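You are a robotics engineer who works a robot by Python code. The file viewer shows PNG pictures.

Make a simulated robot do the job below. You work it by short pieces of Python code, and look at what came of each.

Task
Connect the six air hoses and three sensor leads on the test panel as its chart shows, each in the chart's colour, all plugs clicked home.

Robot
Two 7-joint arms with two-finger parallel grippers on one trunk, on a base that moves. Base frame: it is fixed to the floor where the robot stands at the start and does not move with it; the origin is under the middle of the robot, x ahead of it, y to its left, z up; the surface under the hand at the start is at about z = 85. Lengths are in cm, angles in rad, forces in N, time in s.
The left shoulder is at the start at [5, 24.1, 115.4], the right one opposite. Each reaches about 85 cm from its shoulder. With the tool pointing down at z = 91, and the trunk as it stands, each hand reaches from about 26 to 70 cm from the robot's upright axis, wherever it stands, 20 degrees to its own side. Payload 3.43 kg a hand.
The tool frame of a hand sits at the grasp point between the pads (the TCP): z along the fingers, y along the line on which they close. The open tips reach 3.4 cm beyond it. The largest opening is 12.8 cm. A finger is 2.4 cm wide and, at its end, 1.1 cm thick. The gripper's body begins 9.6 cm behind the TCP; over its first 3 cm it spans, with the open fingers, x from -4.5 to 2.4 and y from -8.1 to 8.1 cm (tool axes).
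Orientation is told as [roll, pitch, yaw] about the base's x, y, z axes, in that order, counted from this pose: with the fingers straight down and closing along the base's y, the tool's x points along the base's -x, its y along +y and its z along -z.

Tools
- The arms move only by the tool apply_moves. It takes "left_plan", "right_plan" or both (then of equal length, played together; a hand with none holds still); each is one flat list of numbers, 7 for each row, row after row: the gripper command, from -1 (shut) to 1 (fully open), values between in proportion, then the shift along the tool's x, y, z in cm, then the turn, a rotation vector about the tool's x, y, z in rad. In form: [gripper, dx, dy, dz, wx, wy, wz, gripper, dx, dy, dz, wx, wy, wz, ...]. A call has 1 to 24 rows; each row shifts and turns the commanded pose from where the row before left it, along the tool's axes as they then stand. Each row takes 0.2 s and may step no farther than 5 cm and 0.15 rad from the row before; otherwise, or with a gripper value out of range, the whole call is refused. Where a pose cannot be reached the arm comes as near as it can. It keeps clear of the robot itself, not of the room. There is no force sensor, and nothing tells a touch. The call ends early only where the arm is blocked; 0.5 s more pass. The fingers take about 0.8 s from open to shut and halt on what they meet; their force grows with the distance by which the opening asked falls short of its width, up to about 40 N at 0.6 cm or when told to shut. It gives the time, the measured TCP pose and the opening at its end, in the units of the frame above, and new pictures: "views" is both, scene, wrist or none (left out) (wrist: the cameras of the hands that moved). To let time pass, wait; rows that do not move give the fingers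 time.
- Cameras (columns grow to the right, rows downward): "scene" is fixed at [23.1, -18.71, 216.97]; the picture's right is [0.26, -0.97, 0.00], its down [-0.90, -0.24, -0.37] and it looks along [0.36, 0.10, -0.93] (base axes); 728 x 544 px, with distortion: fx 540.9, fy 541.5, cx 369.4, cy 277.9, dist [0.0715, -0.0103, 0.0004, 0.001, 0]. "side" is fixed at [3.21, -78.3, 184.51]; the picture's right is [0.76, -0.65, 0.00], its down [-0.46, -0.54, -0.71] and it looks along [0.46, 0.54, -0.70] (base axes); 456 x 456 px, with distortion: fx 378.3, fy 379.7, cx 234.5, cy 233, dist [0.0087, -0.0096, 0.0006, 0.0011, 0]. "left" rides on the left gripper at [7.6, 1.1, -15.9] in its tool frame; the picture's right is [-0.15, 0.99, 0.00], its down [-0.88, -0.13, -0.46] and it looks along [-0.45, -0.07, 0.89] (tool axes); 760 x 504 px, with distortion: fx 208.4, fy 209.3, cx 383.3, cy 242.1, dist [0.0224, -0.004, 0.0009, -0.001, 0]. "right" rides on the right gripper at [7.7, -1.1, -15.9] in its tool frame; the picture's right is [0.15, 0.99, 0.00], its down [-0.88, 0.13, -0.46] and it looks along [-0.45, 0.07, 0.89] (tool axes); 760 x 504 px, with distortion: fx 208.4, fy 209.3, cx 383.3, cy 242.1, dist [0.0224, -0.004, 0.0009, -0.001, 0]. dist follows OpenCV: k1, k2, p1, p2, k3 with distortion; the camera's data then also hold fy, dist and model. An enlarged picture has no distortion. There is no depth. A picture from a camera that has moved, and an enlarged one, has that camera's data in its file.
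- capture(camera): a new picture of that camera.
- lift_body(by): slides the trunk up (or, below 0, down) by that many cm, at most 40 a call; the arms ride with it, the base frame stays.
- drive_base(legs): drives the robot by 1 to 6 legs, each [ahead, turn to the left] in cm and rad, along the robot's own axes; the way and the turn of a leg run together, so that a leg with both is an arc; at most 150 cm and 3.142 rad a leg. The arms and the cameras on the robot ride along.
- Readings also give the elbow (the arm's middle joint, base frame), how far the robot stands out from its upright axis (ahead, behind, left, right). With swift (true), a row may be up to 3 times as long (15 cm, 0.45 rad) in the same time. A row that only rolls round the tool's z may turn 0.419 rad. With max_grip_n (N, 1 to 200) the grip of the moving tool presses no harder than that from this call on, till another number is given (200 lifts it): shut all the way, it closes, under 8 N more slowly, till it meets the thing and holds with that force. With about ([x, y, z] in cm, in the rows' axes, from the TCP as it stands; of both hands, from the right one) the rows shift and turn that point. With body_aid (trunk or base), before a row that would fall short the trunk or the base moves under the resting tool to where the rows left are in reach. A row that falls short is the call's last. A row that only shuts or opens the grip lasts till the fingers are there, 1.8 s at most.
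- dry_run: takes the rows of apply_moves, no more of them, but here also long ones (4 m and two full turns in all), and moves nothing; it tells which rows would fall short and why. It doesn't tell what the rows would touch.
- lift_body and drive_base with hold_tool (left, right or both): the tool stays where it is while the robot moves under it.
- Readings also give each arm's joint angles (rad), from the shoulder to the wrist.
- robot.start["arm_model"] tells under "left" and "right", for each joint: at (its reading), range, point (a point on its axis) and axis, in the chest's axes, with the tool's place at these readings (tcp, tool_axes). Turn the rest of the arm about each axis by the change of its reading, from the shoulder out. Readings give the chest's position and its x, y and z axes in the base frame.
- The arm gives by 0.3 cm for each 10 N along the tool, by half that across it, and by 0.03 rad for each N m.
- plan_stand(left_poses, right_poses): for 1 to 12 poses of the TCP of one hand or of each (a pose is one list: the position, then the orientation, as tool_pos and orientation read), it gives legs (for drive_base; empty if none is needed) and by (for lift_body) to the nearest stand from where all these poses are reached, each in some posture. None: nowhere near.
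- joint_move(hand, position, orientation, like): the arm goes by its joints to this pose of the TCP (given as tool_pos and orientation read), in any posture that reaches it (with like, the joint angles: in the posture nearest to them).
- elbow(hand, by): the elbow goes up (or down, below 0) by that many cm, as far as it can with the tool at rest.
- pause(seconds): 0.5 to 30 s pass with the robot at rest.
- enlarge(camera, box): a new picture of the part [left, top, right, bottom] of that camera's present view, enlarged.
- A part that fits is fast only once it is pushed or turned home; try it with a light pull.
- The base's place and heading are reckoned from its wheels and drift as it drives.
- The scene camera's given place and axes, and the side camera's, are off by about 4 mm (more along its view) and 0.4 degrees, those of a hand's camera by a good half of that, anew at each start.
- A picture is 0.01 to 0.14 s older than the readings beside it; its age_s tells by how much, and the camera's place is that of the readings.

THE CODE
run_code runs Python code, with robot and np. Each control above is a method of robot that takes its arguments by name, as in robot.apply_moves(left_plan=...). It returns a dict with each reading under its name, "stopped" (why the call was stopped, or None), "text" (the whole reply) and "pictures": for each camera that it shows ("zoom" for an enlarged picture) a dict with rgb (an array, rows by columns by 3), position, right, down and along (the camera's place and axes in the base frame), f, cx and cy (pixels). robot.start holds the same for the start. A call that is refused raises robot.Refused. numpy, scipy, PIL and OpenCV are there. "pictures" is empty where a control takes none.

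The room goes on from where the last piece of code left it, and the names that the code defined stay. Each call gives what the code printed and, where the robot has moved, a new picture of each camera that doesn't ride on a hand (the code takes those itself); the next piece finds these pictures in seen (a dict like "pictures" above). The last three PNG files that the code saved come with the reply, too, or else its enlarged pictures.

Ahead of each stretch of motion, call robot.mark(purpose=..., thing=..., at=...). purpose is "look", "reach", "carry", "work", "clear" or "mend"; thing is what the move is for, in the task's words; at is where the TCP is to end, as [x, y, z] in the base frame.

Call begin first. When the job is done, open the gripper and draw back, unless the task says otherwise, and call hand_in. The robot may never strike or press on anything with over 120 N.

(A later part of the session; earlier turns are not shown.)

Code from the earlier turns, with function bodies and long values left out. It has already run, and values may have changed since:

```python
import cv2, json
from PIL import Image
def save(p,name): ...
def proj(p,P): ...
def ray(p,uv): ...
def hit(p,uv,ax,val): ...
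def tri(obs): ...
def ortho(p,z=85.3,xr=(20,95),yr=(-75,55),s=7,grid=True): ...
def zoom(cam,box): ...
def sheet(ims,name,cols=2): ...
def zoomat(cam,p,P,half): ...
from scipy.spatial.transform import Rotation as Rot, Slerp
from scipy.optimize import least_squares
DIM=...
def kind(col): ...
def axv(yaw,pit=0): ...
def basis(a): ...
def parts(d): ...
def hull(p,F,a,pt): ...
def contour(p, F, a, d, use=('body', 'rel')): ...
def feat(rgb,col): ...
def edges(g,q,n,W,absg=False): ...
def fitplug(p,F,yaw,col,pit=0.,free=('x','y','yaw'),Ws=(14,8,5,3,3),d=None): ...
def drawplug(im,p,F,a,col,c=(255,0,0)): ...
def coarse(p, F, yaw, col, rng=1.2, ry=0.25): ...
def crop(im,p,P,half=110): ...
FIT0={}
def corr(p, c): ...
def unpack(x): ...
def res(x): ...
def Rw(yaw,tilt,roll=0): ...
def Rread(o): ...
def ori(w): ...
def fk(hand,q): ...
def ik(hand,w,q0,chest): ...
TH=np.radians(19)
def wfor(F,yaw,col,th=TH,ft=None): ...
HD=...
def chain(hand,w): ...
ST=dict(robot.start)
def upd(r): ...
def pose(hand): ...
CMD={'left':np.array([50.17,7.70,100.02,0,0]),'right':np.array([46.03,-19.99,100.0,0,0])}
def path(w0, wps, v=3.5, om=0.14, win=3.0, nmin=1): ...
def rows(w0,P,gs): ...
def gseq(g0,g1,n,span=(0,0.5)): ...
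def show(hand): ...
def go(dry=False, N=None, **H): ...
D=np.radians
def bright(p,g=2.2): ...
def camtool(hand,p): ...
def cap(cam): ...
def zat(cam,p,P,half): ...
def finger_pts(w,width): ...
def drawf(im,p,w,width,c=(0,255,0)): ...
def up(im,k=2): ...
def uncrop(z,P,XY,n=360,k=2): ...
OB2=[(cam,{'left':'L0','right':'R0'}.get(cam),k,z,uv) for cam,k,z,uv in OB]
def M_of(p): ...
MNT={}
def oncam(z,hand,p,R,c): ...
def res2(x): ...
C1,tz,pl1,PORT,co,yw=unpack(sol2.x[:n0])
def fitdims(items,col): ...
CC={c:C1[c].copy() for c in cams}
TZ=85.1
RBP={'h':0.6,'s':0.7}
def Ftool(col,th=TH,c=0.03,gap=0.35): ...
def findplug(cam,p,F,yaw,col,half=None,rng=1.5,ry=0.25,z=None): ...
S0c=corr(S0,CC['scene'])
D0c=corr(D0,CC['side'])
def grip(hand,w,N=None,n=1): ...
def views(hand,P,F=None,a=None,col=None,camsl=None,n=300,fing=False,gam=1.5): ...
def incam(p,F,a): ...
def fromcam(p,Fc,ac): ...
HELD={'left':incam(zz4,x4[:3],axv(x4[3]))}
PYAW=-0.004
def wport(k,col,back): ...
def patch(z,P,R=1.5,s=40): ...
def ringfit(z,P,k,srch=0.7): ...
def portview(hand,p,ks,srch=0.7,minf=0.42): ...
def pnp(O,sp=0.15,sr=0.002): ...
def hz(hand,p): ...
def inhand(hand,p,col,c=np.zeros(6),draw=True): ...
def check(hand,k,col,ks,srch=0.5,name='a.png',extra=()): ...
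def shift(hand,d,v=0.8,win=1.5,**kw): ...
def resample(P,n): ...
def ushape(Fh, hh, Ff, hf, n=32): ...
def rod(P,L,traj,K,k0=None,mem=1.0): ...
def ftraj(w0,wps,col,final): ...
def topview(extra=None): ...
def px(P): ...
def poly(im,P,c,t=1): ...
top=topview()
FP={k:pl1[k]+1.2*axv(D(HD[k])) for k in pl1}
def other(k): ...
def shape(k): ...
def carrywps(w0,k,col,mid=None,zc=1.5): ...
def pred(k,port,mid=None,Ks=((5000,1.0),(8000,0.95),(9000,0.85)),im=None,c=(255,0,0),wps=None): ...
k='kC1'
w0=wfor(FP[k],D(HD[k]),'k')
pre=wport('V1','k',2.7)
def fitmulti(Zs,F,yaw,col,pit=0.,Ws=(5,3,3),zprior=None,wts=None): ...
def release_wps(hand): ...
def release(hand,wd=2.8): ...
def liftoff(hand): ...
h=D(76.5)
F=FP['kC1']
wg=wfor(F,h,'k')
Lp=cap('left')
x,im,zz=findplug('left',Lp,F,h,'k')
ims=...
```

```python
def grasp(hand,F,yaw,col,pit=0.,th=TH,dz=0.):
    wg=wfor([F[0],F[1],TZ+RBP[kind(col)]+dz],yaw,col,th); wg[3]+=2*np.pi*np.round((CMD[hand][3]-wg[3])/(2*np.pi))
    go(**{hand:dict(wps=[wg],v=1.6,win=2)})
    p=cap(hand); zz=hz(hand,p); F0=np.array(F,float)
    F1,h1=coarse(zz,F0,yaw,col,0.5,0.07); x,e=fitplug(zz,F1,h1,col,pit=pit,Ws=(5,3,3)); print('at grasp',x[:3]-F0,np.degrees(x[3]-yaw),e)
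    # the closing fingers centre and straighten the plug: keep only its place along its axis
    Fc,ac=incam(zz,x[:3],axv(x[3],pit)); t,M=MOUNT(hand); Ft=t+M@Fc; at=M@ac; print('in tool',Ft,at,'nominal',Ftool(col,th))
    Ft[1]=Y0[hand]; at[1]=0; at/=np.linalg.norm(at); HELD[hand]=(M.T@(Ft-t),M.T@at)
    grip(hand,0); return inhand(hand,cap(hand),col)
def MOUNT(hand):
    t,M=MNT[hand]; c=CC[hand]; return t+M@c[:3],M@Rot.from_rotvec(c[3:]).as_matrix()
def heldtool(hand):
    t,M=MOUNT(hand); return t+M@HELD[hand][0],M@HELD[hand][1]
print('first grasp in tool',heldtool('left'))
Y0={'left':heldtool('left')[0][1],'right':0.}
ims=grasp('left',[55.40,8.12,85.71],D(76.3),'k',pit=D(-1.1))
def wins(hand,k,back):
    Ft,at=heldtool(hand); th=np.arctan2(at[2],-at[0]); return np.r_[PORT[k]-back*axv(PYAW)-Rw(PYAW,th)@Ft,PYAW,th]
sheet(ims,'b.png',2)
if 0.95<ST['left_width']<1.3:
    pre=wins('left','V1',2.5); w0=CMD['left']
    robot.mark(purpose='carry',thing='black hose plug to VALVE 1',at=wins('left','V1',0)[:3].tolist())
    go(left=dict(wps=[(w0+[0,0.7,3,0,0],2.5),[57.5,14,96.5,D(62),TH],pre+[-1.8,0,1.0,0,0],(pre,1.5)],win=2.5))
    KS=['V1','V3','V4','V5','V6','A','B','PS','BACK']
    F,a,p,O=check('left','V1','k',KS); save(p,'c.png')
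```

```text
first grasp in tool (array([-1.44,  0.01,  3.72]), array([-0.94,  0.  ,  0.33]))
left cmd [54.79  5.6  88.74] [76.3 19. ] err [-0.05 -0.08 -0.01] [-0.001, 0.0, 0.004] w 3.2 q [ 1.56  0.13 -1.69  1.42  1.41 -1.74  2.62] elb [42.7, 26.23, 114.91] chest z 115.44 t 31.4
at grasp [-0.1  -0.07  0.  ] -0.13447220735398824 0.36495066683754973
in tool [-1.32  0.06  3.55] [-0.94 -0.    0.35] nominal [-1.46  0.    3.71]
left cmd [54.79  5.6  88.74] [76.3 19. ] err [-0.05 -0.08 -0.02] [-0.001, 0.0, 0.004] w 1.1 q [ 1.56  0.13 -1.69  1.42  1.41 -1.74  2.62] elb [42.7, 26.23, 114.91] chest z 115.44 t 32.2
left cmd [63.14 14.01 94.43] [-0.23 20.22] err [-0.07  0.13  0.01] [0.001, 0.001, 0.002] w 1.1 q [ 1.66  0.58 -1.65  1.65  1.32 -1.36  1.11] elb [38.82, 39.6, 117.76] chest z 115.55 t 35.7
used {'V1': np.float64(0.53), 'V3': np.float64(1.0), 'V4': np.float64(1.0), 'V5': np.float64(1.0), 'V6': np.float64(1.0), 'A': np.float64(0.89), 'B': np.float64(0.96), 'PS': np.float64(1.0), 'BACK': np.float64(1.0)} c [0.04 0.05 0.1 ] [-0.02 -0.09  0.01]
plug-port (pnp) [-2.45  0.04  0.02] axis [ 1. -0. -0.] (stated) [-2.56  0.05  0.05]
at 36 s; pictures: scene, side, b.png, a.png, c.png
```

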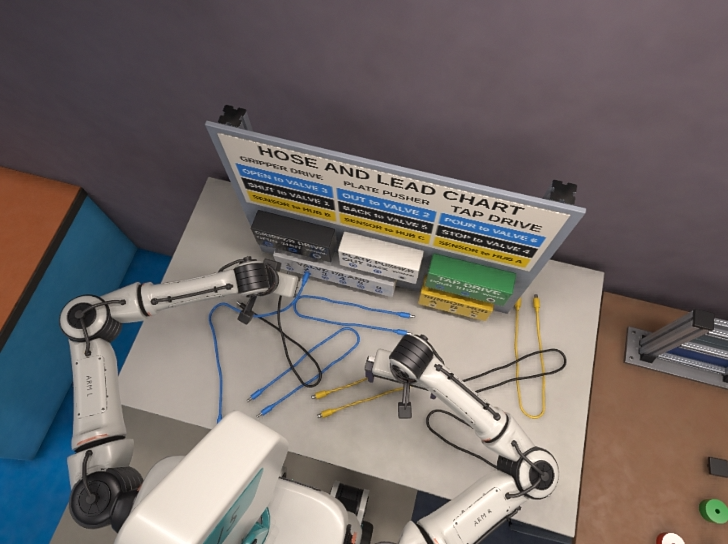

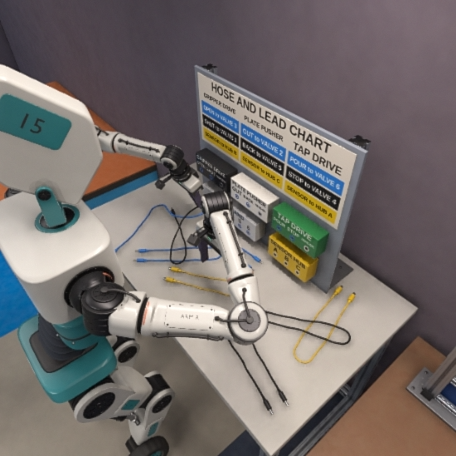

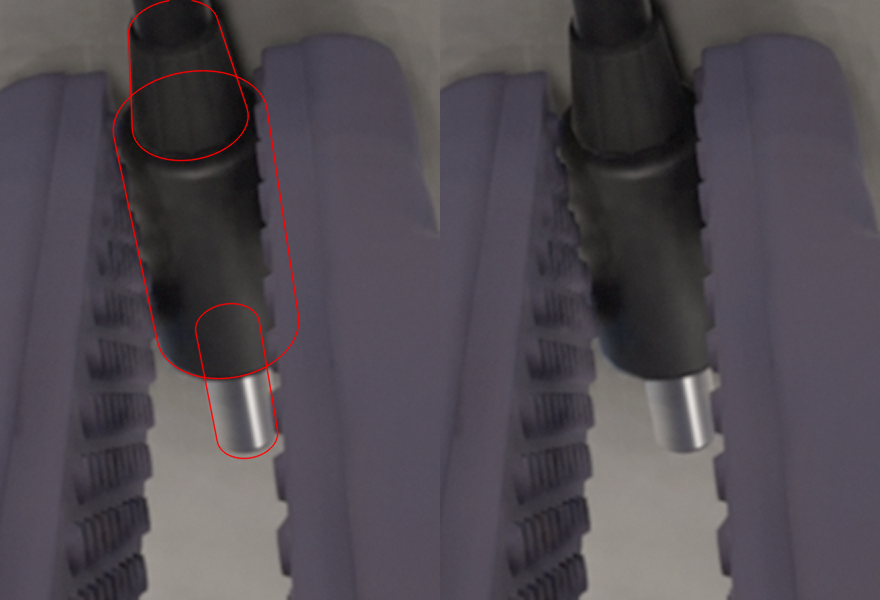

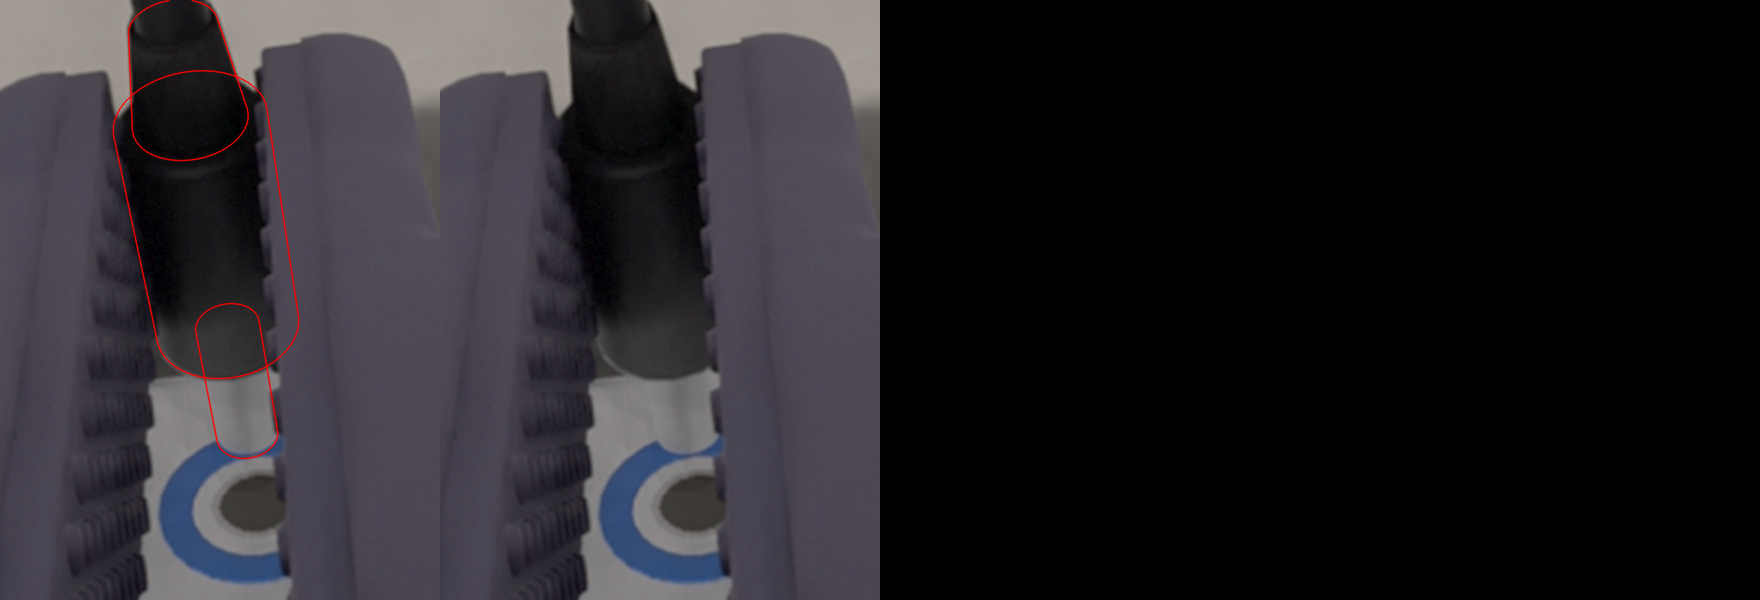

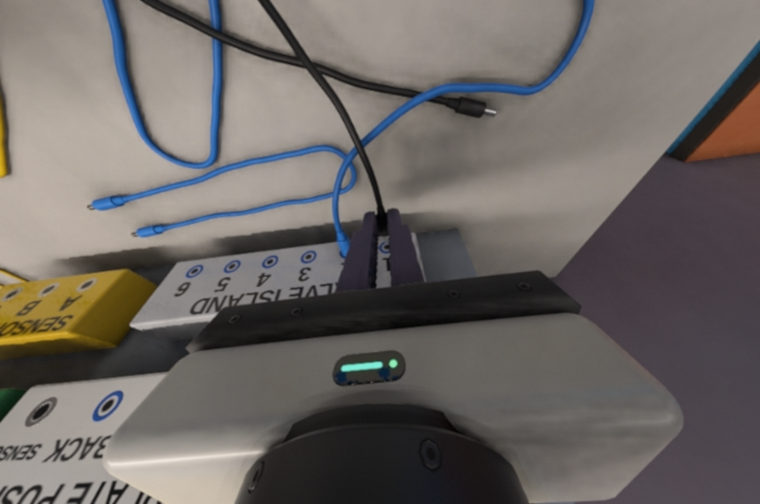

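```python
def setheight(hand,hgt,th=TH):
    # slide the held plug along the camera ray till it has the given height in the tool frame
    t,M=MOUNT(hand); Fc,ac=HELD[hand]; u=np.array([-np.sin(th),0,-np.cos(th)]); s=(hgt-u@t)/(u@(M@Fc)); HELD[hand]=(Fc*s,ac)
uT=np.array([-np.sin(TH),0,-np.cos(TH)])
setheight('left',uT@Ftool('k')+0.03)
SEAT={}
def insert(hand,k,col,ks,over=0.88,F=None,name='a.png'):
    p=cap(hand); O,_=portview(hand,p,ks,0.5); c=pnp(O); F,a=fromcam(corr(p,c),*HELD[hand]); d=PORT[k]-F; n=axv(PYAW); dep=d@n; lat=d-dep*n; print('offset',d)
    w0=CMD[hand].copy(); seat=w0+np.r_[d+0.02*n,0,0]; SEAT[hand]=seat
    robot.mark(purpose='work',thing='push plug home in '+k,at=seat[:3].tolist())
    go(**{hand:dict(wps=[w0+np.r_[lat+max(dep-1.75,0.05)*n,0,0],seat-np.r_[0.75*n,0,0]],v=0.7,win=1.5)})
    p=cap(hand); O,_=portview(hand,p,ks,0.5); c=pnp(O); F,a=fromcam(corr(p,c),*HELD[hand]); print('entered',F-PORT[k]); ims=inhand(hand,p,col,c)[:1]
    if (F-PORT[k])[0]<-1.2:
        print('NOT IN'); sheet(ims,name,4); return False
    go(**{hand:dict(wps=[seat+np.r_[over*n,0,0]],v=0.5,win=1.2)})
    p=cap(hand); O,_=portview(hand,p,ks,0.5); c=pnp(O); F,a=fromcam(corr(p,c),*HELD[hand]); print('pressed',F-PORT[k],list(O)); ims+=inhand(hand,p,col,c); sheet(ims,name,4)
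    return F-PORT[k]
def pull(hand,k,col,ks,by=0.2,name='b.png'):
    w=SEAT[hand]-np.r_[by*axv(PYAW),0,0]; robot.mark(purpose='work',thing='light pull on the plug in '+k,at=w[:3].tolist())
    go(**{hand:dict(wps=[w],v=0.55,win=1)})
    p=cap(hand); O,_=portview(hand,p,ks,0.5); c=pnp(O); F,a=fromcam(corr(p,c),*HELD[hand]); print('pulled',F-PORT[k]); sheet(inhand(hand,p,col,c),name,2); return F-PORT[k]
KS=['V3','V4','V5','V6','A','B','PS','BACK']
r=insert('left','V1','k',KS+['V1'])
```

```text
offset [ 2.37 -0.04  0.05]
left cmd [64.78 13.98 94.49] [-0.23 20.22] err [-0.28 -0.03  0.01] [0.001, 0.006, -0.003] w 1.1 q [ 1.65  0.55 -1.64  1.57  1.34 -1.36  1.05] elb [39.22, 38.62, 117.67] chest z 115.55 t 36.9
entered [-0.9   0.03  0.07]
left cmd [66.41 13.97 94.49] [-0.23 20.22] err [-1.02 -0.    0.18] [0.001, 0.029, -0.007] w 1.1 q [ 1.64  0.52 -1.64  1.5   1.36 -1.37  1.  ] elb [39.58, 37.52, 117.41] chest z 115.54 t 38.1
pressed [-0.14  0.04  0.06] ['V3', 'V4', 'V5', 'V6', 'A', 'B', 'BACK']
at 38 s; pictures: scene, side, a.png
```

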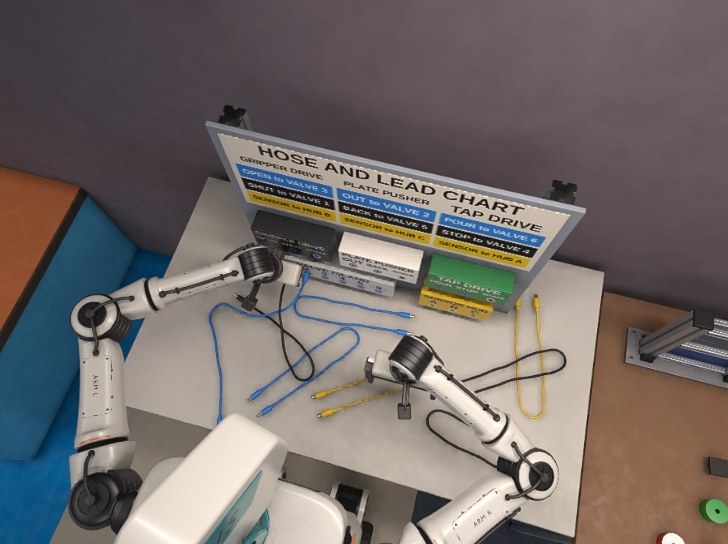

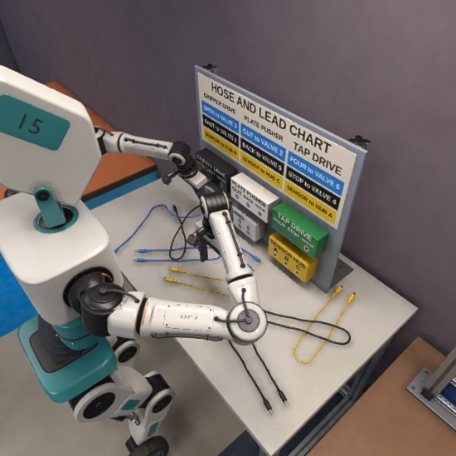

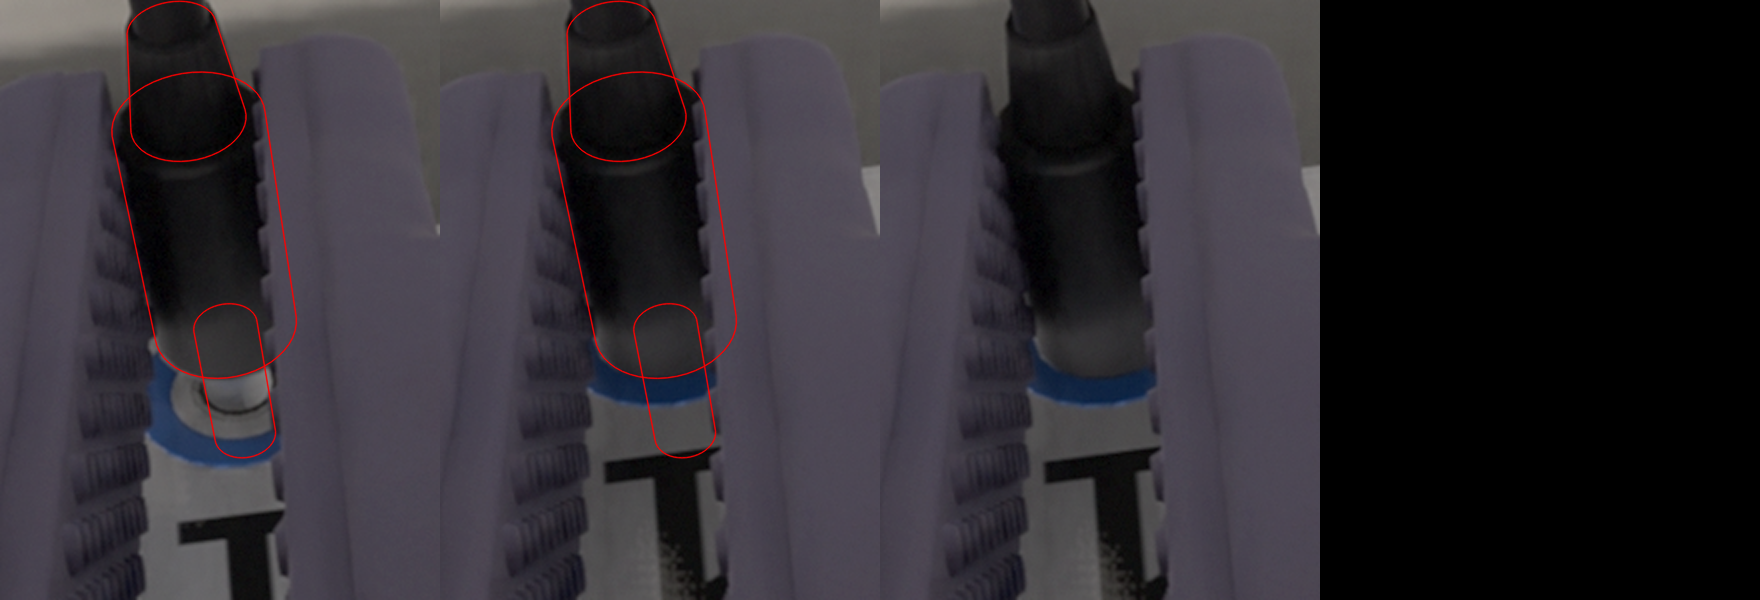

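```python
def depth(hand,k,col,ks):
    p=cap(hand); O,_=portview(hand,p,ks,0.5); c=pnp(O); pc=corr(p,c); F,a=fromcam(pc,*HELD[hand]); F2=pc['position']+(F-pc['position'])*(PORT[k][2]-pc['position'][2])/(F[2]-pc['position'][2])
    print('plug-port',F-PORT[k],'on axis',np.round(F2-PORT[k],3).tolist()); return (F2-PORT[k])[0],inhand(hand,p,col,c)
d0,i0=depth('left','V1','k',KS)
shift('left',[0.25,0,0],v=0.3,win=1)
d1,i1=depth('left','V1','k',KS); sheet([i0[1],i1[1],i1[0]],'a.png',3)
```

```text
plug-port [-0.14  0.04  0.06] on axis [-0.077, 0.04, 0.0]
left cmd [66.66 13.97 94.49] [-0.23 20.22] err [-1.22 -0.02  0.18] [0.004, 0.038, -0.004] w 1.1 q [ 1.64  0.51 -1.63  1.48  1.37 -1.38  0.99] elb [39.73, 37.4, 117.47] chest z 115.54 t 38.7
plug-port [-0.1   0.03  0.01] on axis [-0.085, 0.03, 0.0]
at 39 s; pictures: scene, side, a.png
```

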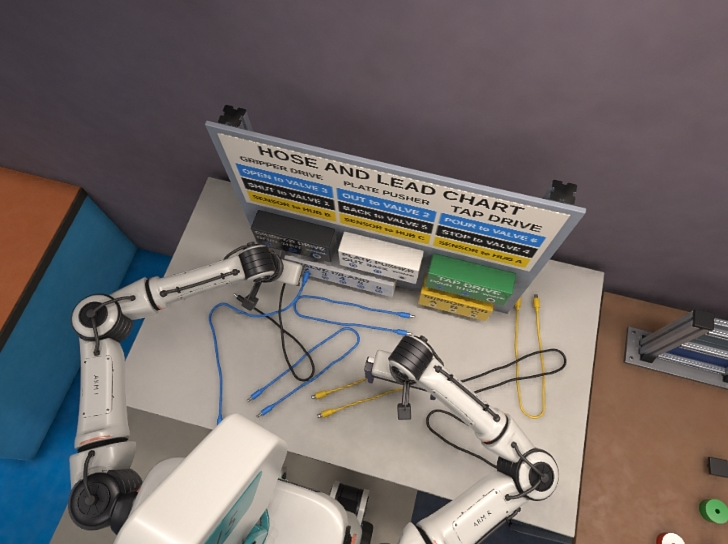

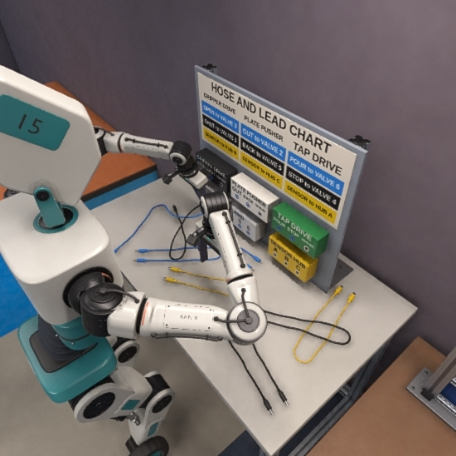

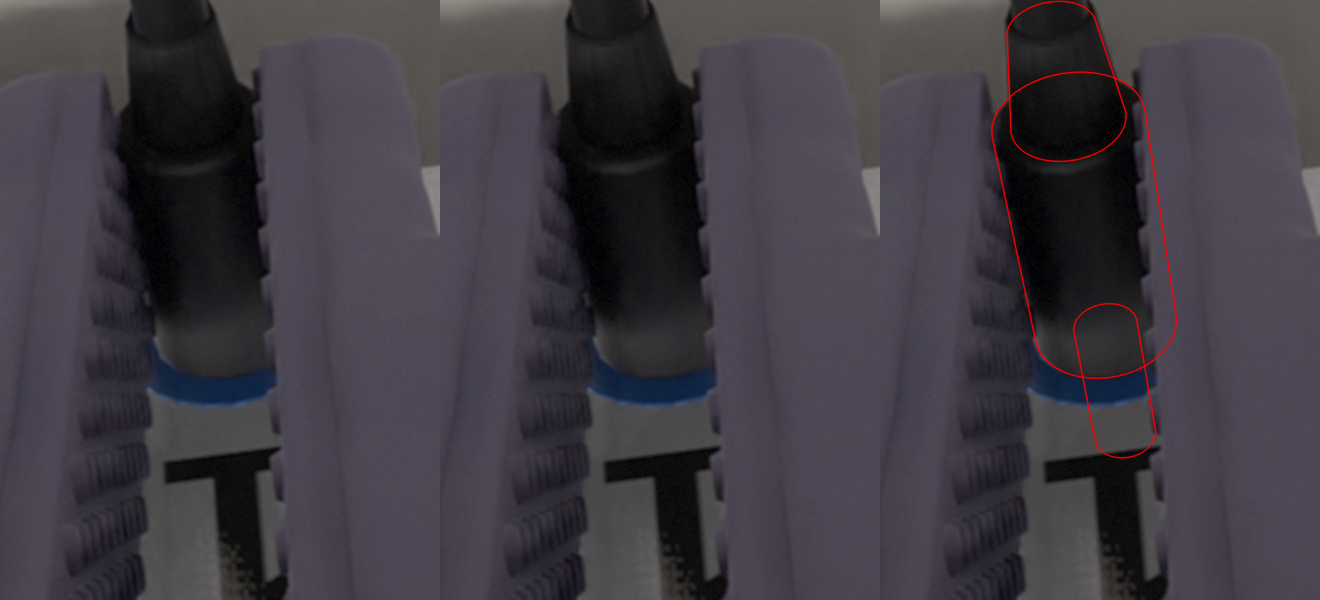

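```python
pull('left','V1','k',KS,by=0.3); d1,i1=depth('left','V1','k',KS)
Lp=cap('left'); F0=hit(Lp,(485,110),2,85.7); print(F0)
x,im,zz=findplug('left',Lp,F0,D(72),'k',rng=2)
x2,im2,zz2=findplug('scene',S0c,x[:3],x[3],'k',rng=0.6); x3,im3,zz3=findplug('side',D0c,x[:3],x[3],'k',rng=0.6)
sheet([im,im2,im3,i1[1][150:,:]],'b.png'); top=topview(); Image.fromarray(top).save('a.png')
```

```text
left cmd [65.23 13.98 94.49] [-0.23 20.22] err [0.19 0.05 0.04] [-0.001, -0.001, -0.002] w 1.1 q [ 1.67  0.54 -1.67  1.55  1.35 -1.34  1.04] elb [39.31, 38.22, 118.01] chest z 115.28 t 39.9
pulled [-0.08  0.03  0.02]
plug-port [-0.08  0.03  0.02] on axis [-0.062, 0.03, 0.0]
[59.78 24.75 85.7 ]
left plug [59.1  25.78 85.7 ] 70.2 res 0.19
scene plug [59.37 25.81 85.7 ] 69.9 res 0.03
side plug [59.36 25.85 85.7 ] 70.1 res 0.08
at 40 s; pictures: scene, side, b.png, a.png
```

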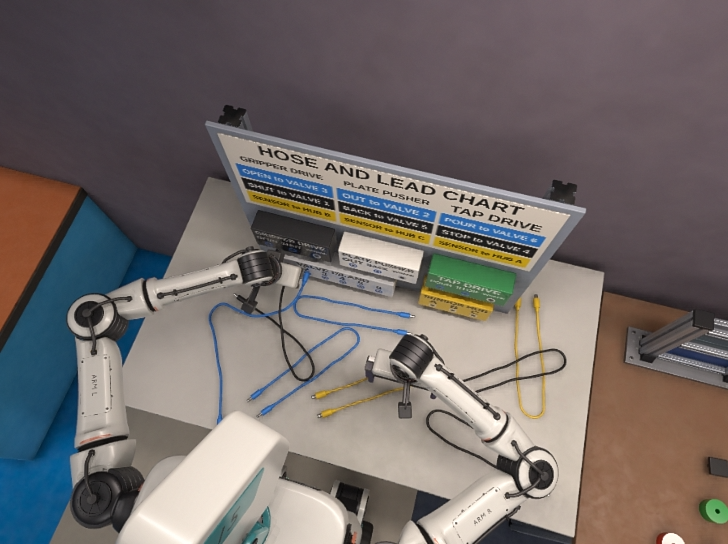

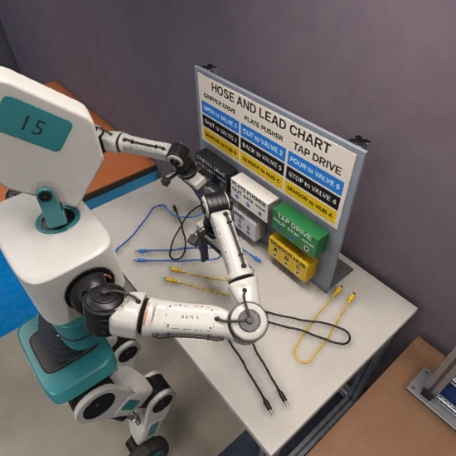

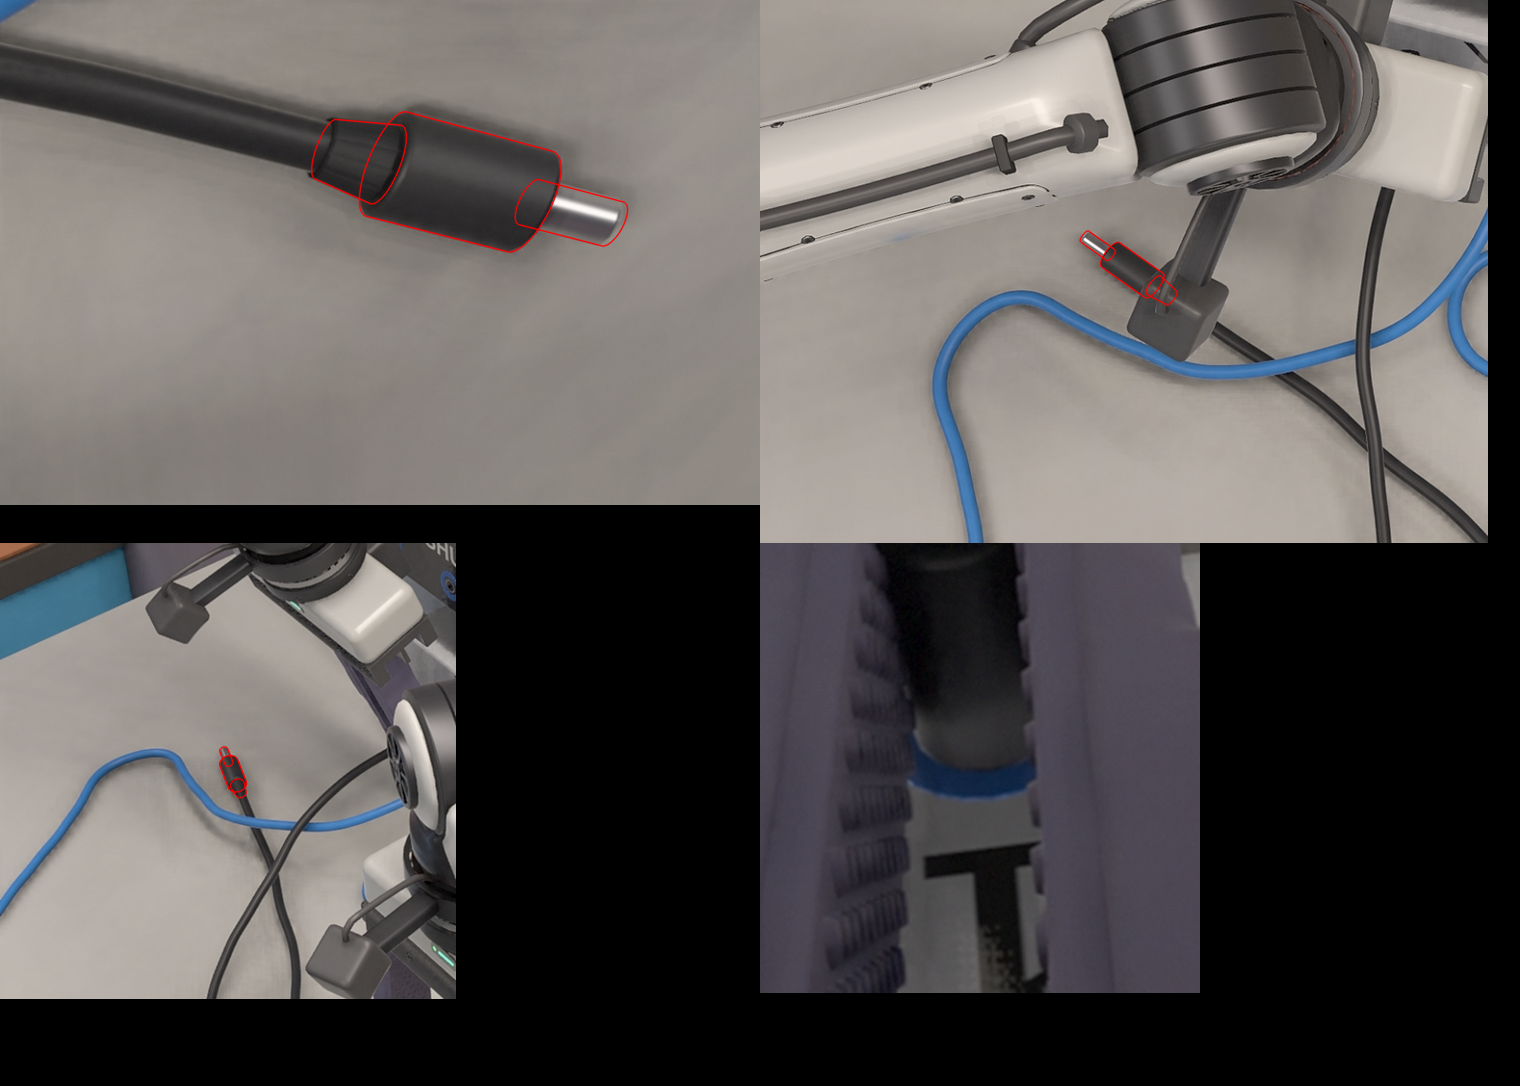

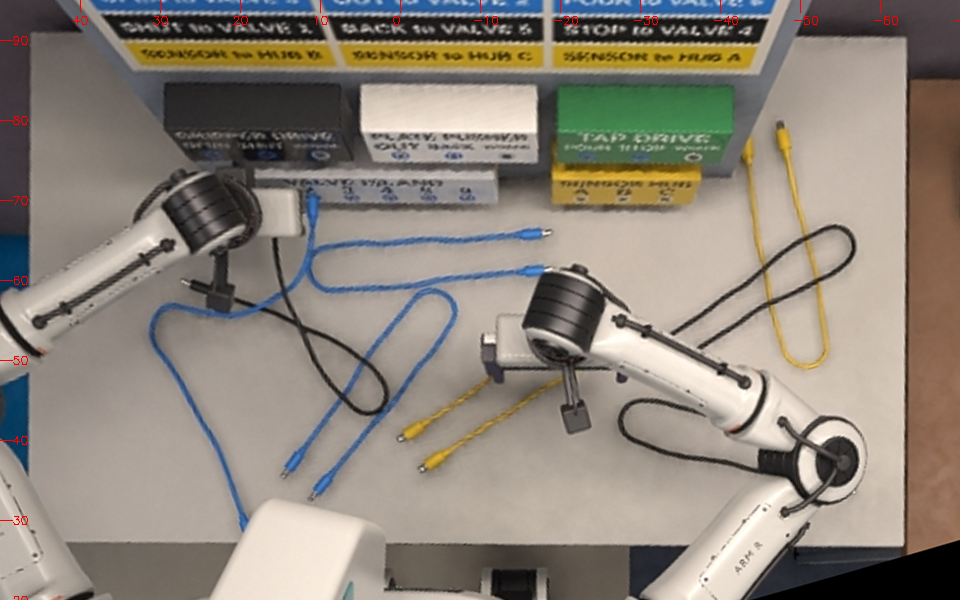

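```python
def reach(hand,F,yaw,col,thing,via=(),wd=3.2,th=TH,hi=6.5,rel=True,other=None,v=3.5):
    if rel: release(hand,max(wd,2.6))
    wg=wfor([F[0],F[1],TZ+RBP[kind(col)]],yaw,col,th)
    robot.mark(purpose='reach',thing=thing,at=wg[:3].tolist())
    H={hand:dict(wps=([liftoff(hand)] if rel else [])+[np.array(w,float) for w in via]+[wg+[0,0,hi,0,0],(wg+[0,0,3.3,0,0],2)],g=wd,v=v,om=0.148,win=2.5)}
    if other: H.update(other)
    return go(**H)
h=D(70); F=np.array([59.35,25.83,85.7])
reach('left',F,h,'k','black hose plug for SHUT',via=[[60.5,19,98,D(40),TH]],wd=2.5)
Lp=cap('left'); x,im,zz=findplug('left',Lp,F,h,'k',rng=0.8); sheet([Lp,im],'a.png')
zs_=zat('side',D0c,PORT['V1']-[2,2,0],38); zc_=zat('scene',S0c,PORT['V1']-[2,2,0],60); sheet([zs_,zc_],'b.png')
```

```text
left cmd [65.23 13.98 94.49] [-0.23 20.22] err [0.02 0.14 0.06] [-0.001, -0.001, -0.002] w 2.6 q [ 1.67  0.54 -1.67  1.55  1.35 -1.34  1.04] elb [39.34, 38.25, 117.83] chest z 115.3 t 40.8
left cmd [58.46 23.39 92.04] [70. 19.] err [-0.04 -0.03  0.11] [0.001, -0.001, 0.006] w 2.6 q [ 1.64  0.61 -1.7   1.63  1.36 -1.68  2.24] elb [38.26, 40.19, 117.23] chest z 115.61 t 44.1
left plug [59.21 25.59 85.7 ] 70.2 res 0.24
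at 44 s; pictures: scene, side, a.png, b.png
```

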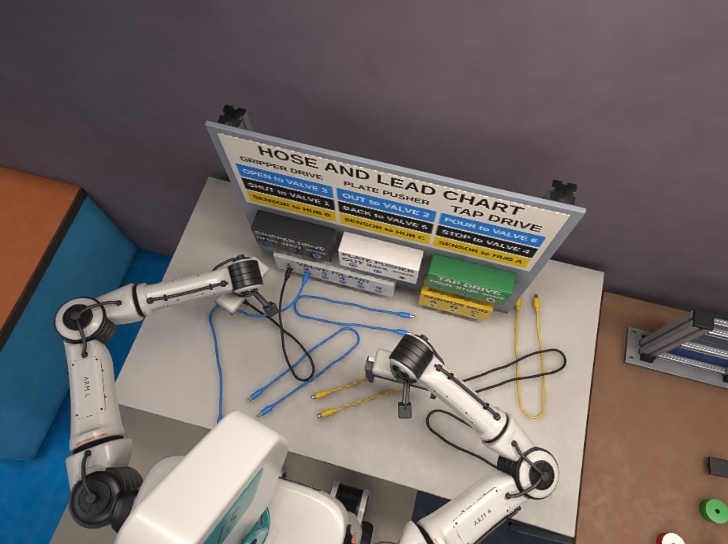

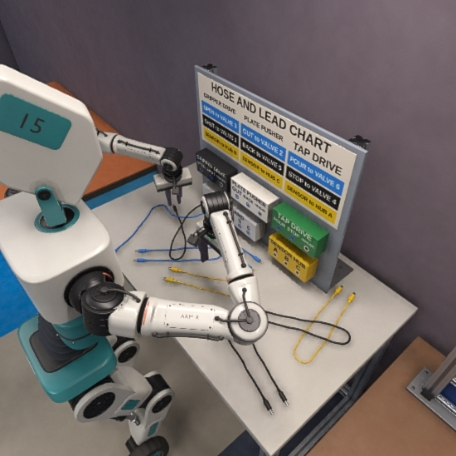

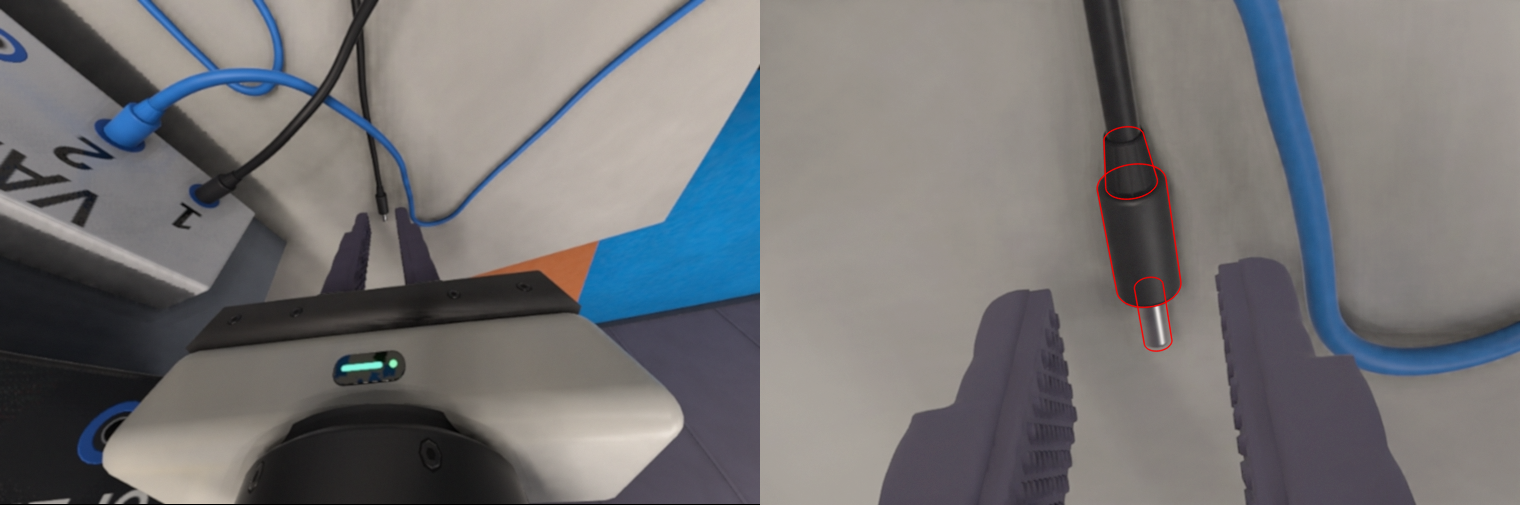

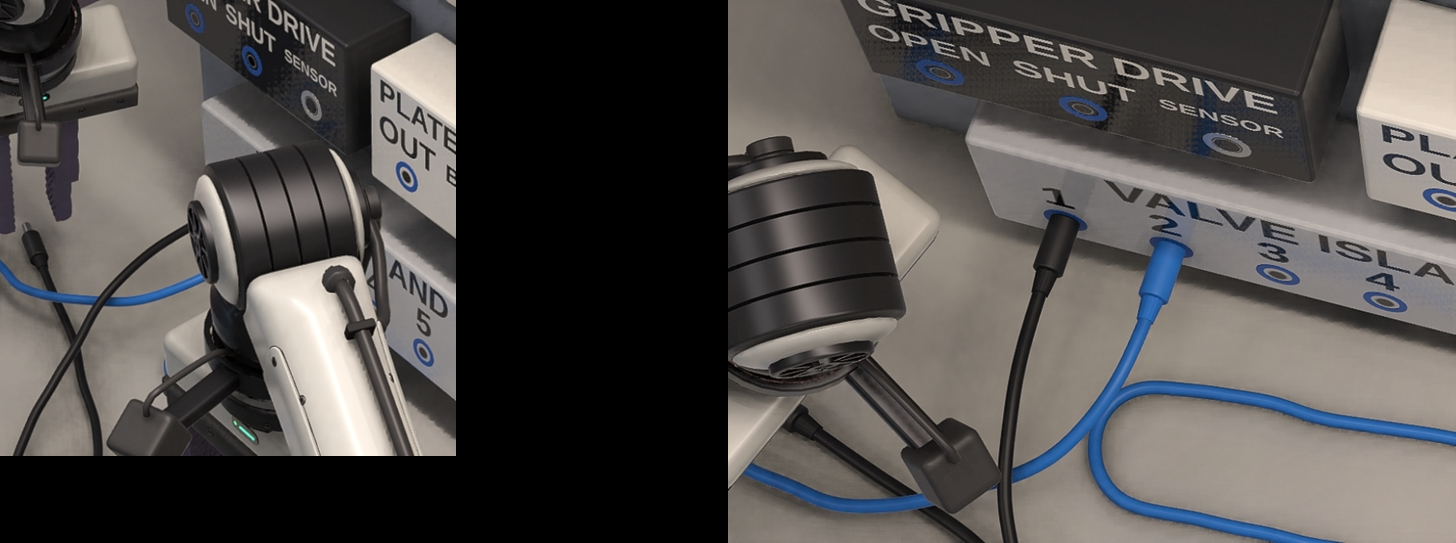

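```python
def grasp(hand,F,yaw,col,pit=0.,th=TH,dz=0.):
    wg=wfor([F[0],F[1],TZ+RBP[kind(col)]+dz],yaw,col,th); wg[3]+=2*np.pi*np.round((CMD[hand][3]-wg[3])/(2*np.pi))
    go(**{hand:dict(wps=[wg],v=1.6,win=2)}); ez=ST[hand+'_tool_pos'][2]-wg[2]
    p=cap(hand); zz=hz(hand,p); F0=np.array(F,float)
    F1,h1=coarse(zz,F0,yaw,col,0.6,0.07); x,e=fitplug(zz,F1,h1,col,pit=pit,Ws=(5,3,3)); print('at grasp',x[:3]-F0,np.degrees(x[3]-yaw),e)
    Fc,ac=incam(zz,x[:3],axv(x[3],pit)); t,M=MOUNT(hand); Ft=t+M@Fc; at=M@ac; print('in tool',Ft,at,'nominal',Ftool(col,th))
    u=np.array([-np.sin(th),0,-np.cos(th)]); hn=u@Ftool(col,th)+(F0[2]-TZ-RBP[kind(col)]-dz); hg=0.55*hn+0.25*(u@Ft)+0.2*(hn-ez)
    HELD[hand]=(Fc,ac); setheight(hand,hg,th); Ft=t+M@HELD[hand][0]
    Ft[1]=Y0[hand]; at[1]=0; at/=np.linalg.norm(at); HELD[hand]=(M.T@(Ft-t),M.T@at); print('held',Ft)
    grip(hand,0); return inhand(hand,cap(hand),col)
ims=grasp('left',[59.3,25.7,85.7],D(70.1),'k'); sheet(ims,'b.png',2)
if 0.95<ST['left_width']<1.3:
    pre=wins('left','SHUT',2.5); w0=CMD['left']
    wps=[(w0+[0,0.5,4,0,0],2.0),[59,21,101,D(45),TH],[59.5,13,107,D(8),TH],(pre,1.5)]
    go(dry=True,left=dict(wps=wps,v=2.2,win=2.5))
    robot.mark(purpose='carry',thing='black hose plug to SHUT',at=wins('left','SHUT',0)[:3].tolist())
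    go(left=dict(wps=wps,v=2.2,win=2.5))
    KU=['OPEN','SHUT','GS','OUT','BACK','PS','POUR','V3','V4','V5','V6','A','B']
    F,a,p,O=check('left','SHUT','k',KU); save(p,'c.png')
```

```text
left cmd [58.42 23.26 88.74] [70.1 19. ] err [0.02 0.11 0.06] [0.001, -0.001, 0.002] w 2.6 q [ 1.58  0.61 -1.72  1.62  1.31 -1.63  2.25] elb [38.31, 40.05, 115.28] chest z 115.61 t 45.4
at grasp [-0.01  0.07  0.  ] 0.3310377362105705 0.4472070383112763
in tool [-1.39 -0.01  3.8 ] [-0.94  0.    0.33] nominal [-1.46  0.    3.71]
held [-1.36  0.01  3.72]
left cmd [58.42 23.26 88.74] [70.1 19. ] err [0.02 0.12 0.06] [0.001, -0.001, 0.002] w 1.11 q [ 1.58  0.61 -1.72  1.62  1.31 -1.63  2.25] elb [38.31, 40.05, 115.28] chest z 115.61 t 46.2
rows 16 every row is in reach
left cmd [ 63.09  11.52 107.14] [-0.23 19.15] err [-0.01  0.06  0.13] [0.003, -0.003, 0.001] w 1.11 q [ 1.84  0.46 -1.51  1.5   1.51 -1.59  1.03] elb [39.43, 36.07, 123.29] chest z 115.41 t 49.7
used {'OPEN': np.float64(1.0), 'SHUT': np.float64(0.51), 'GS': np.float64(0.81), 'OUT': np.float64(1.0), 'BACK': np.float64(1.0), 'PS': np.float64(1.0), 'POUR': np.float64(0.98), 'V3': np.float64(1.0), 'V4': np.float64(1.0), 'V5': np.float64(1.0), 'V6': np.float64(1.0), 'A': np.float64(0.89), 'B': np.float64(0.93)} c [ 0.04  0.13 -0.05] [ 0.01 -0.05  0.  ]
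plug-port (pnp) [-2.41 -0.04  0.11] axis [ 1.   -0.    0.01] (stated) [-2.47 -0.05 -0.02]
at 51 s; pictures: scene, side, b.png, a.png, c.png
```

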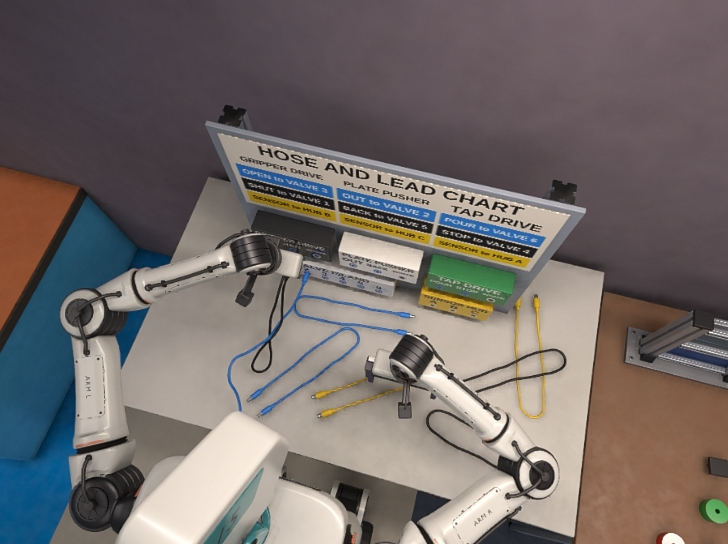

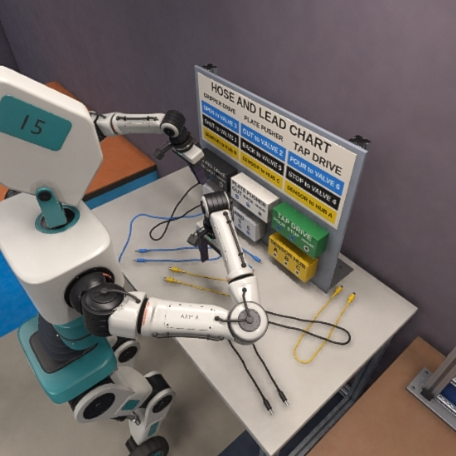

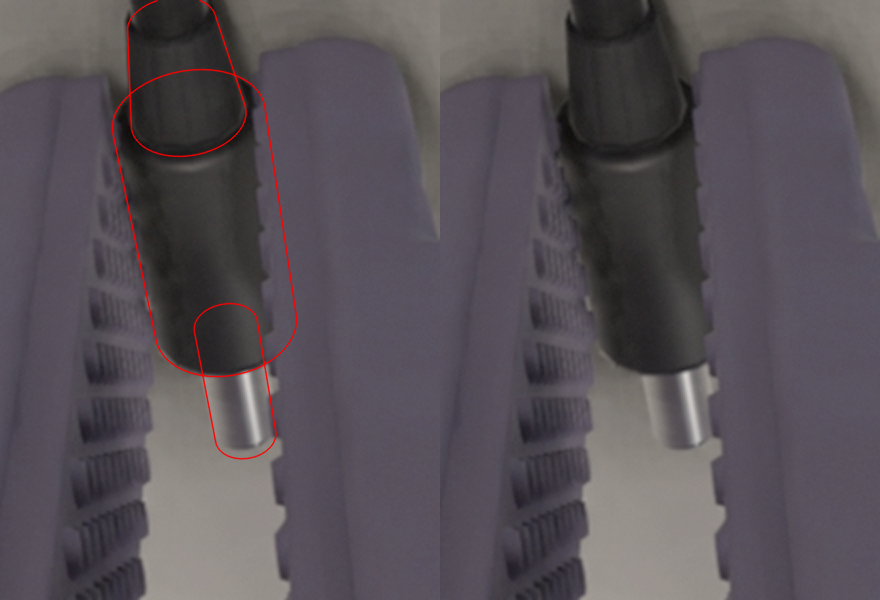

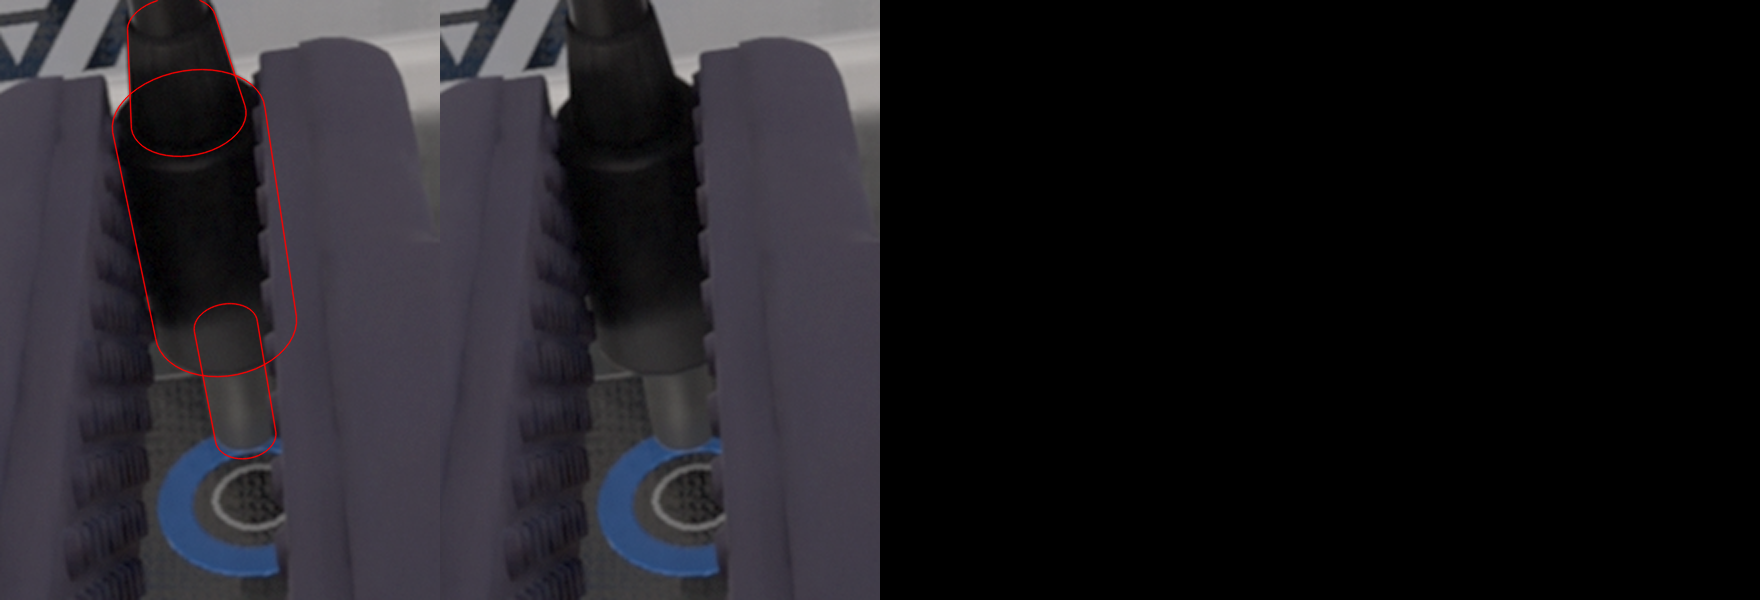

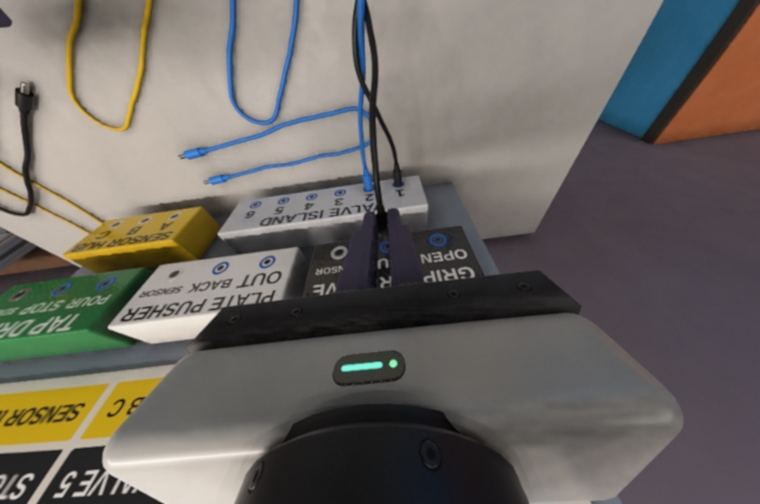

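```python
def nudge(hand,ds):
    Fc,ac=HELD[hand]; HELD[hand]=(Fc+ds*ac,ac)
nudge('left',-0.04)
KU=['OPEN','GS','OUT','BACK','PS','POUR','V3','V4','V5','V6','A','B']
r=insert('left','SHUT','k',KU,over=0.9)
d1,i1=depth('left','SHUT','k',KU)
```

```text
offset [ 2.47 -0.02 -0.12]
left cmd [ 64.83  11.5  107.02] [-0.23 19.15] err [-0.28 -0.08  0.09] [0.0, 0.002, 0.0] w 1.11 q [ 1.84  0.43 -1.51  1.42  1.51 -1.59  0.98] elb [39.67, 35.48, 123.18] chest z 115.41 t 52.3
entered [-0.94  0.01  0.1 ]
left cmd [ 66.48  11.49 107.02] [-0.23 19.15] err [-1.06  0.04  0.2 ] [0.005, 0.021, -0.0] w 1.11 q [ 1.83  0.4  -1.51  1.33  1.51 -1.6   0.93] elb [40.21, 34.63, 123.16] chest z 115.4 t 54.3
pressed [-0.13  0.    0.09] ['OPEN', 'GS', 'OUT', 'BACK', 'PS', 'POUR', 'V3', 'V4', 'V5', 'V6', 'A', 'B']
plug-port [-0.13  0.    0.09] on axis [-0.047, -0.005, 0.0]
at 54 s; pictures: scene, side, a.png
```

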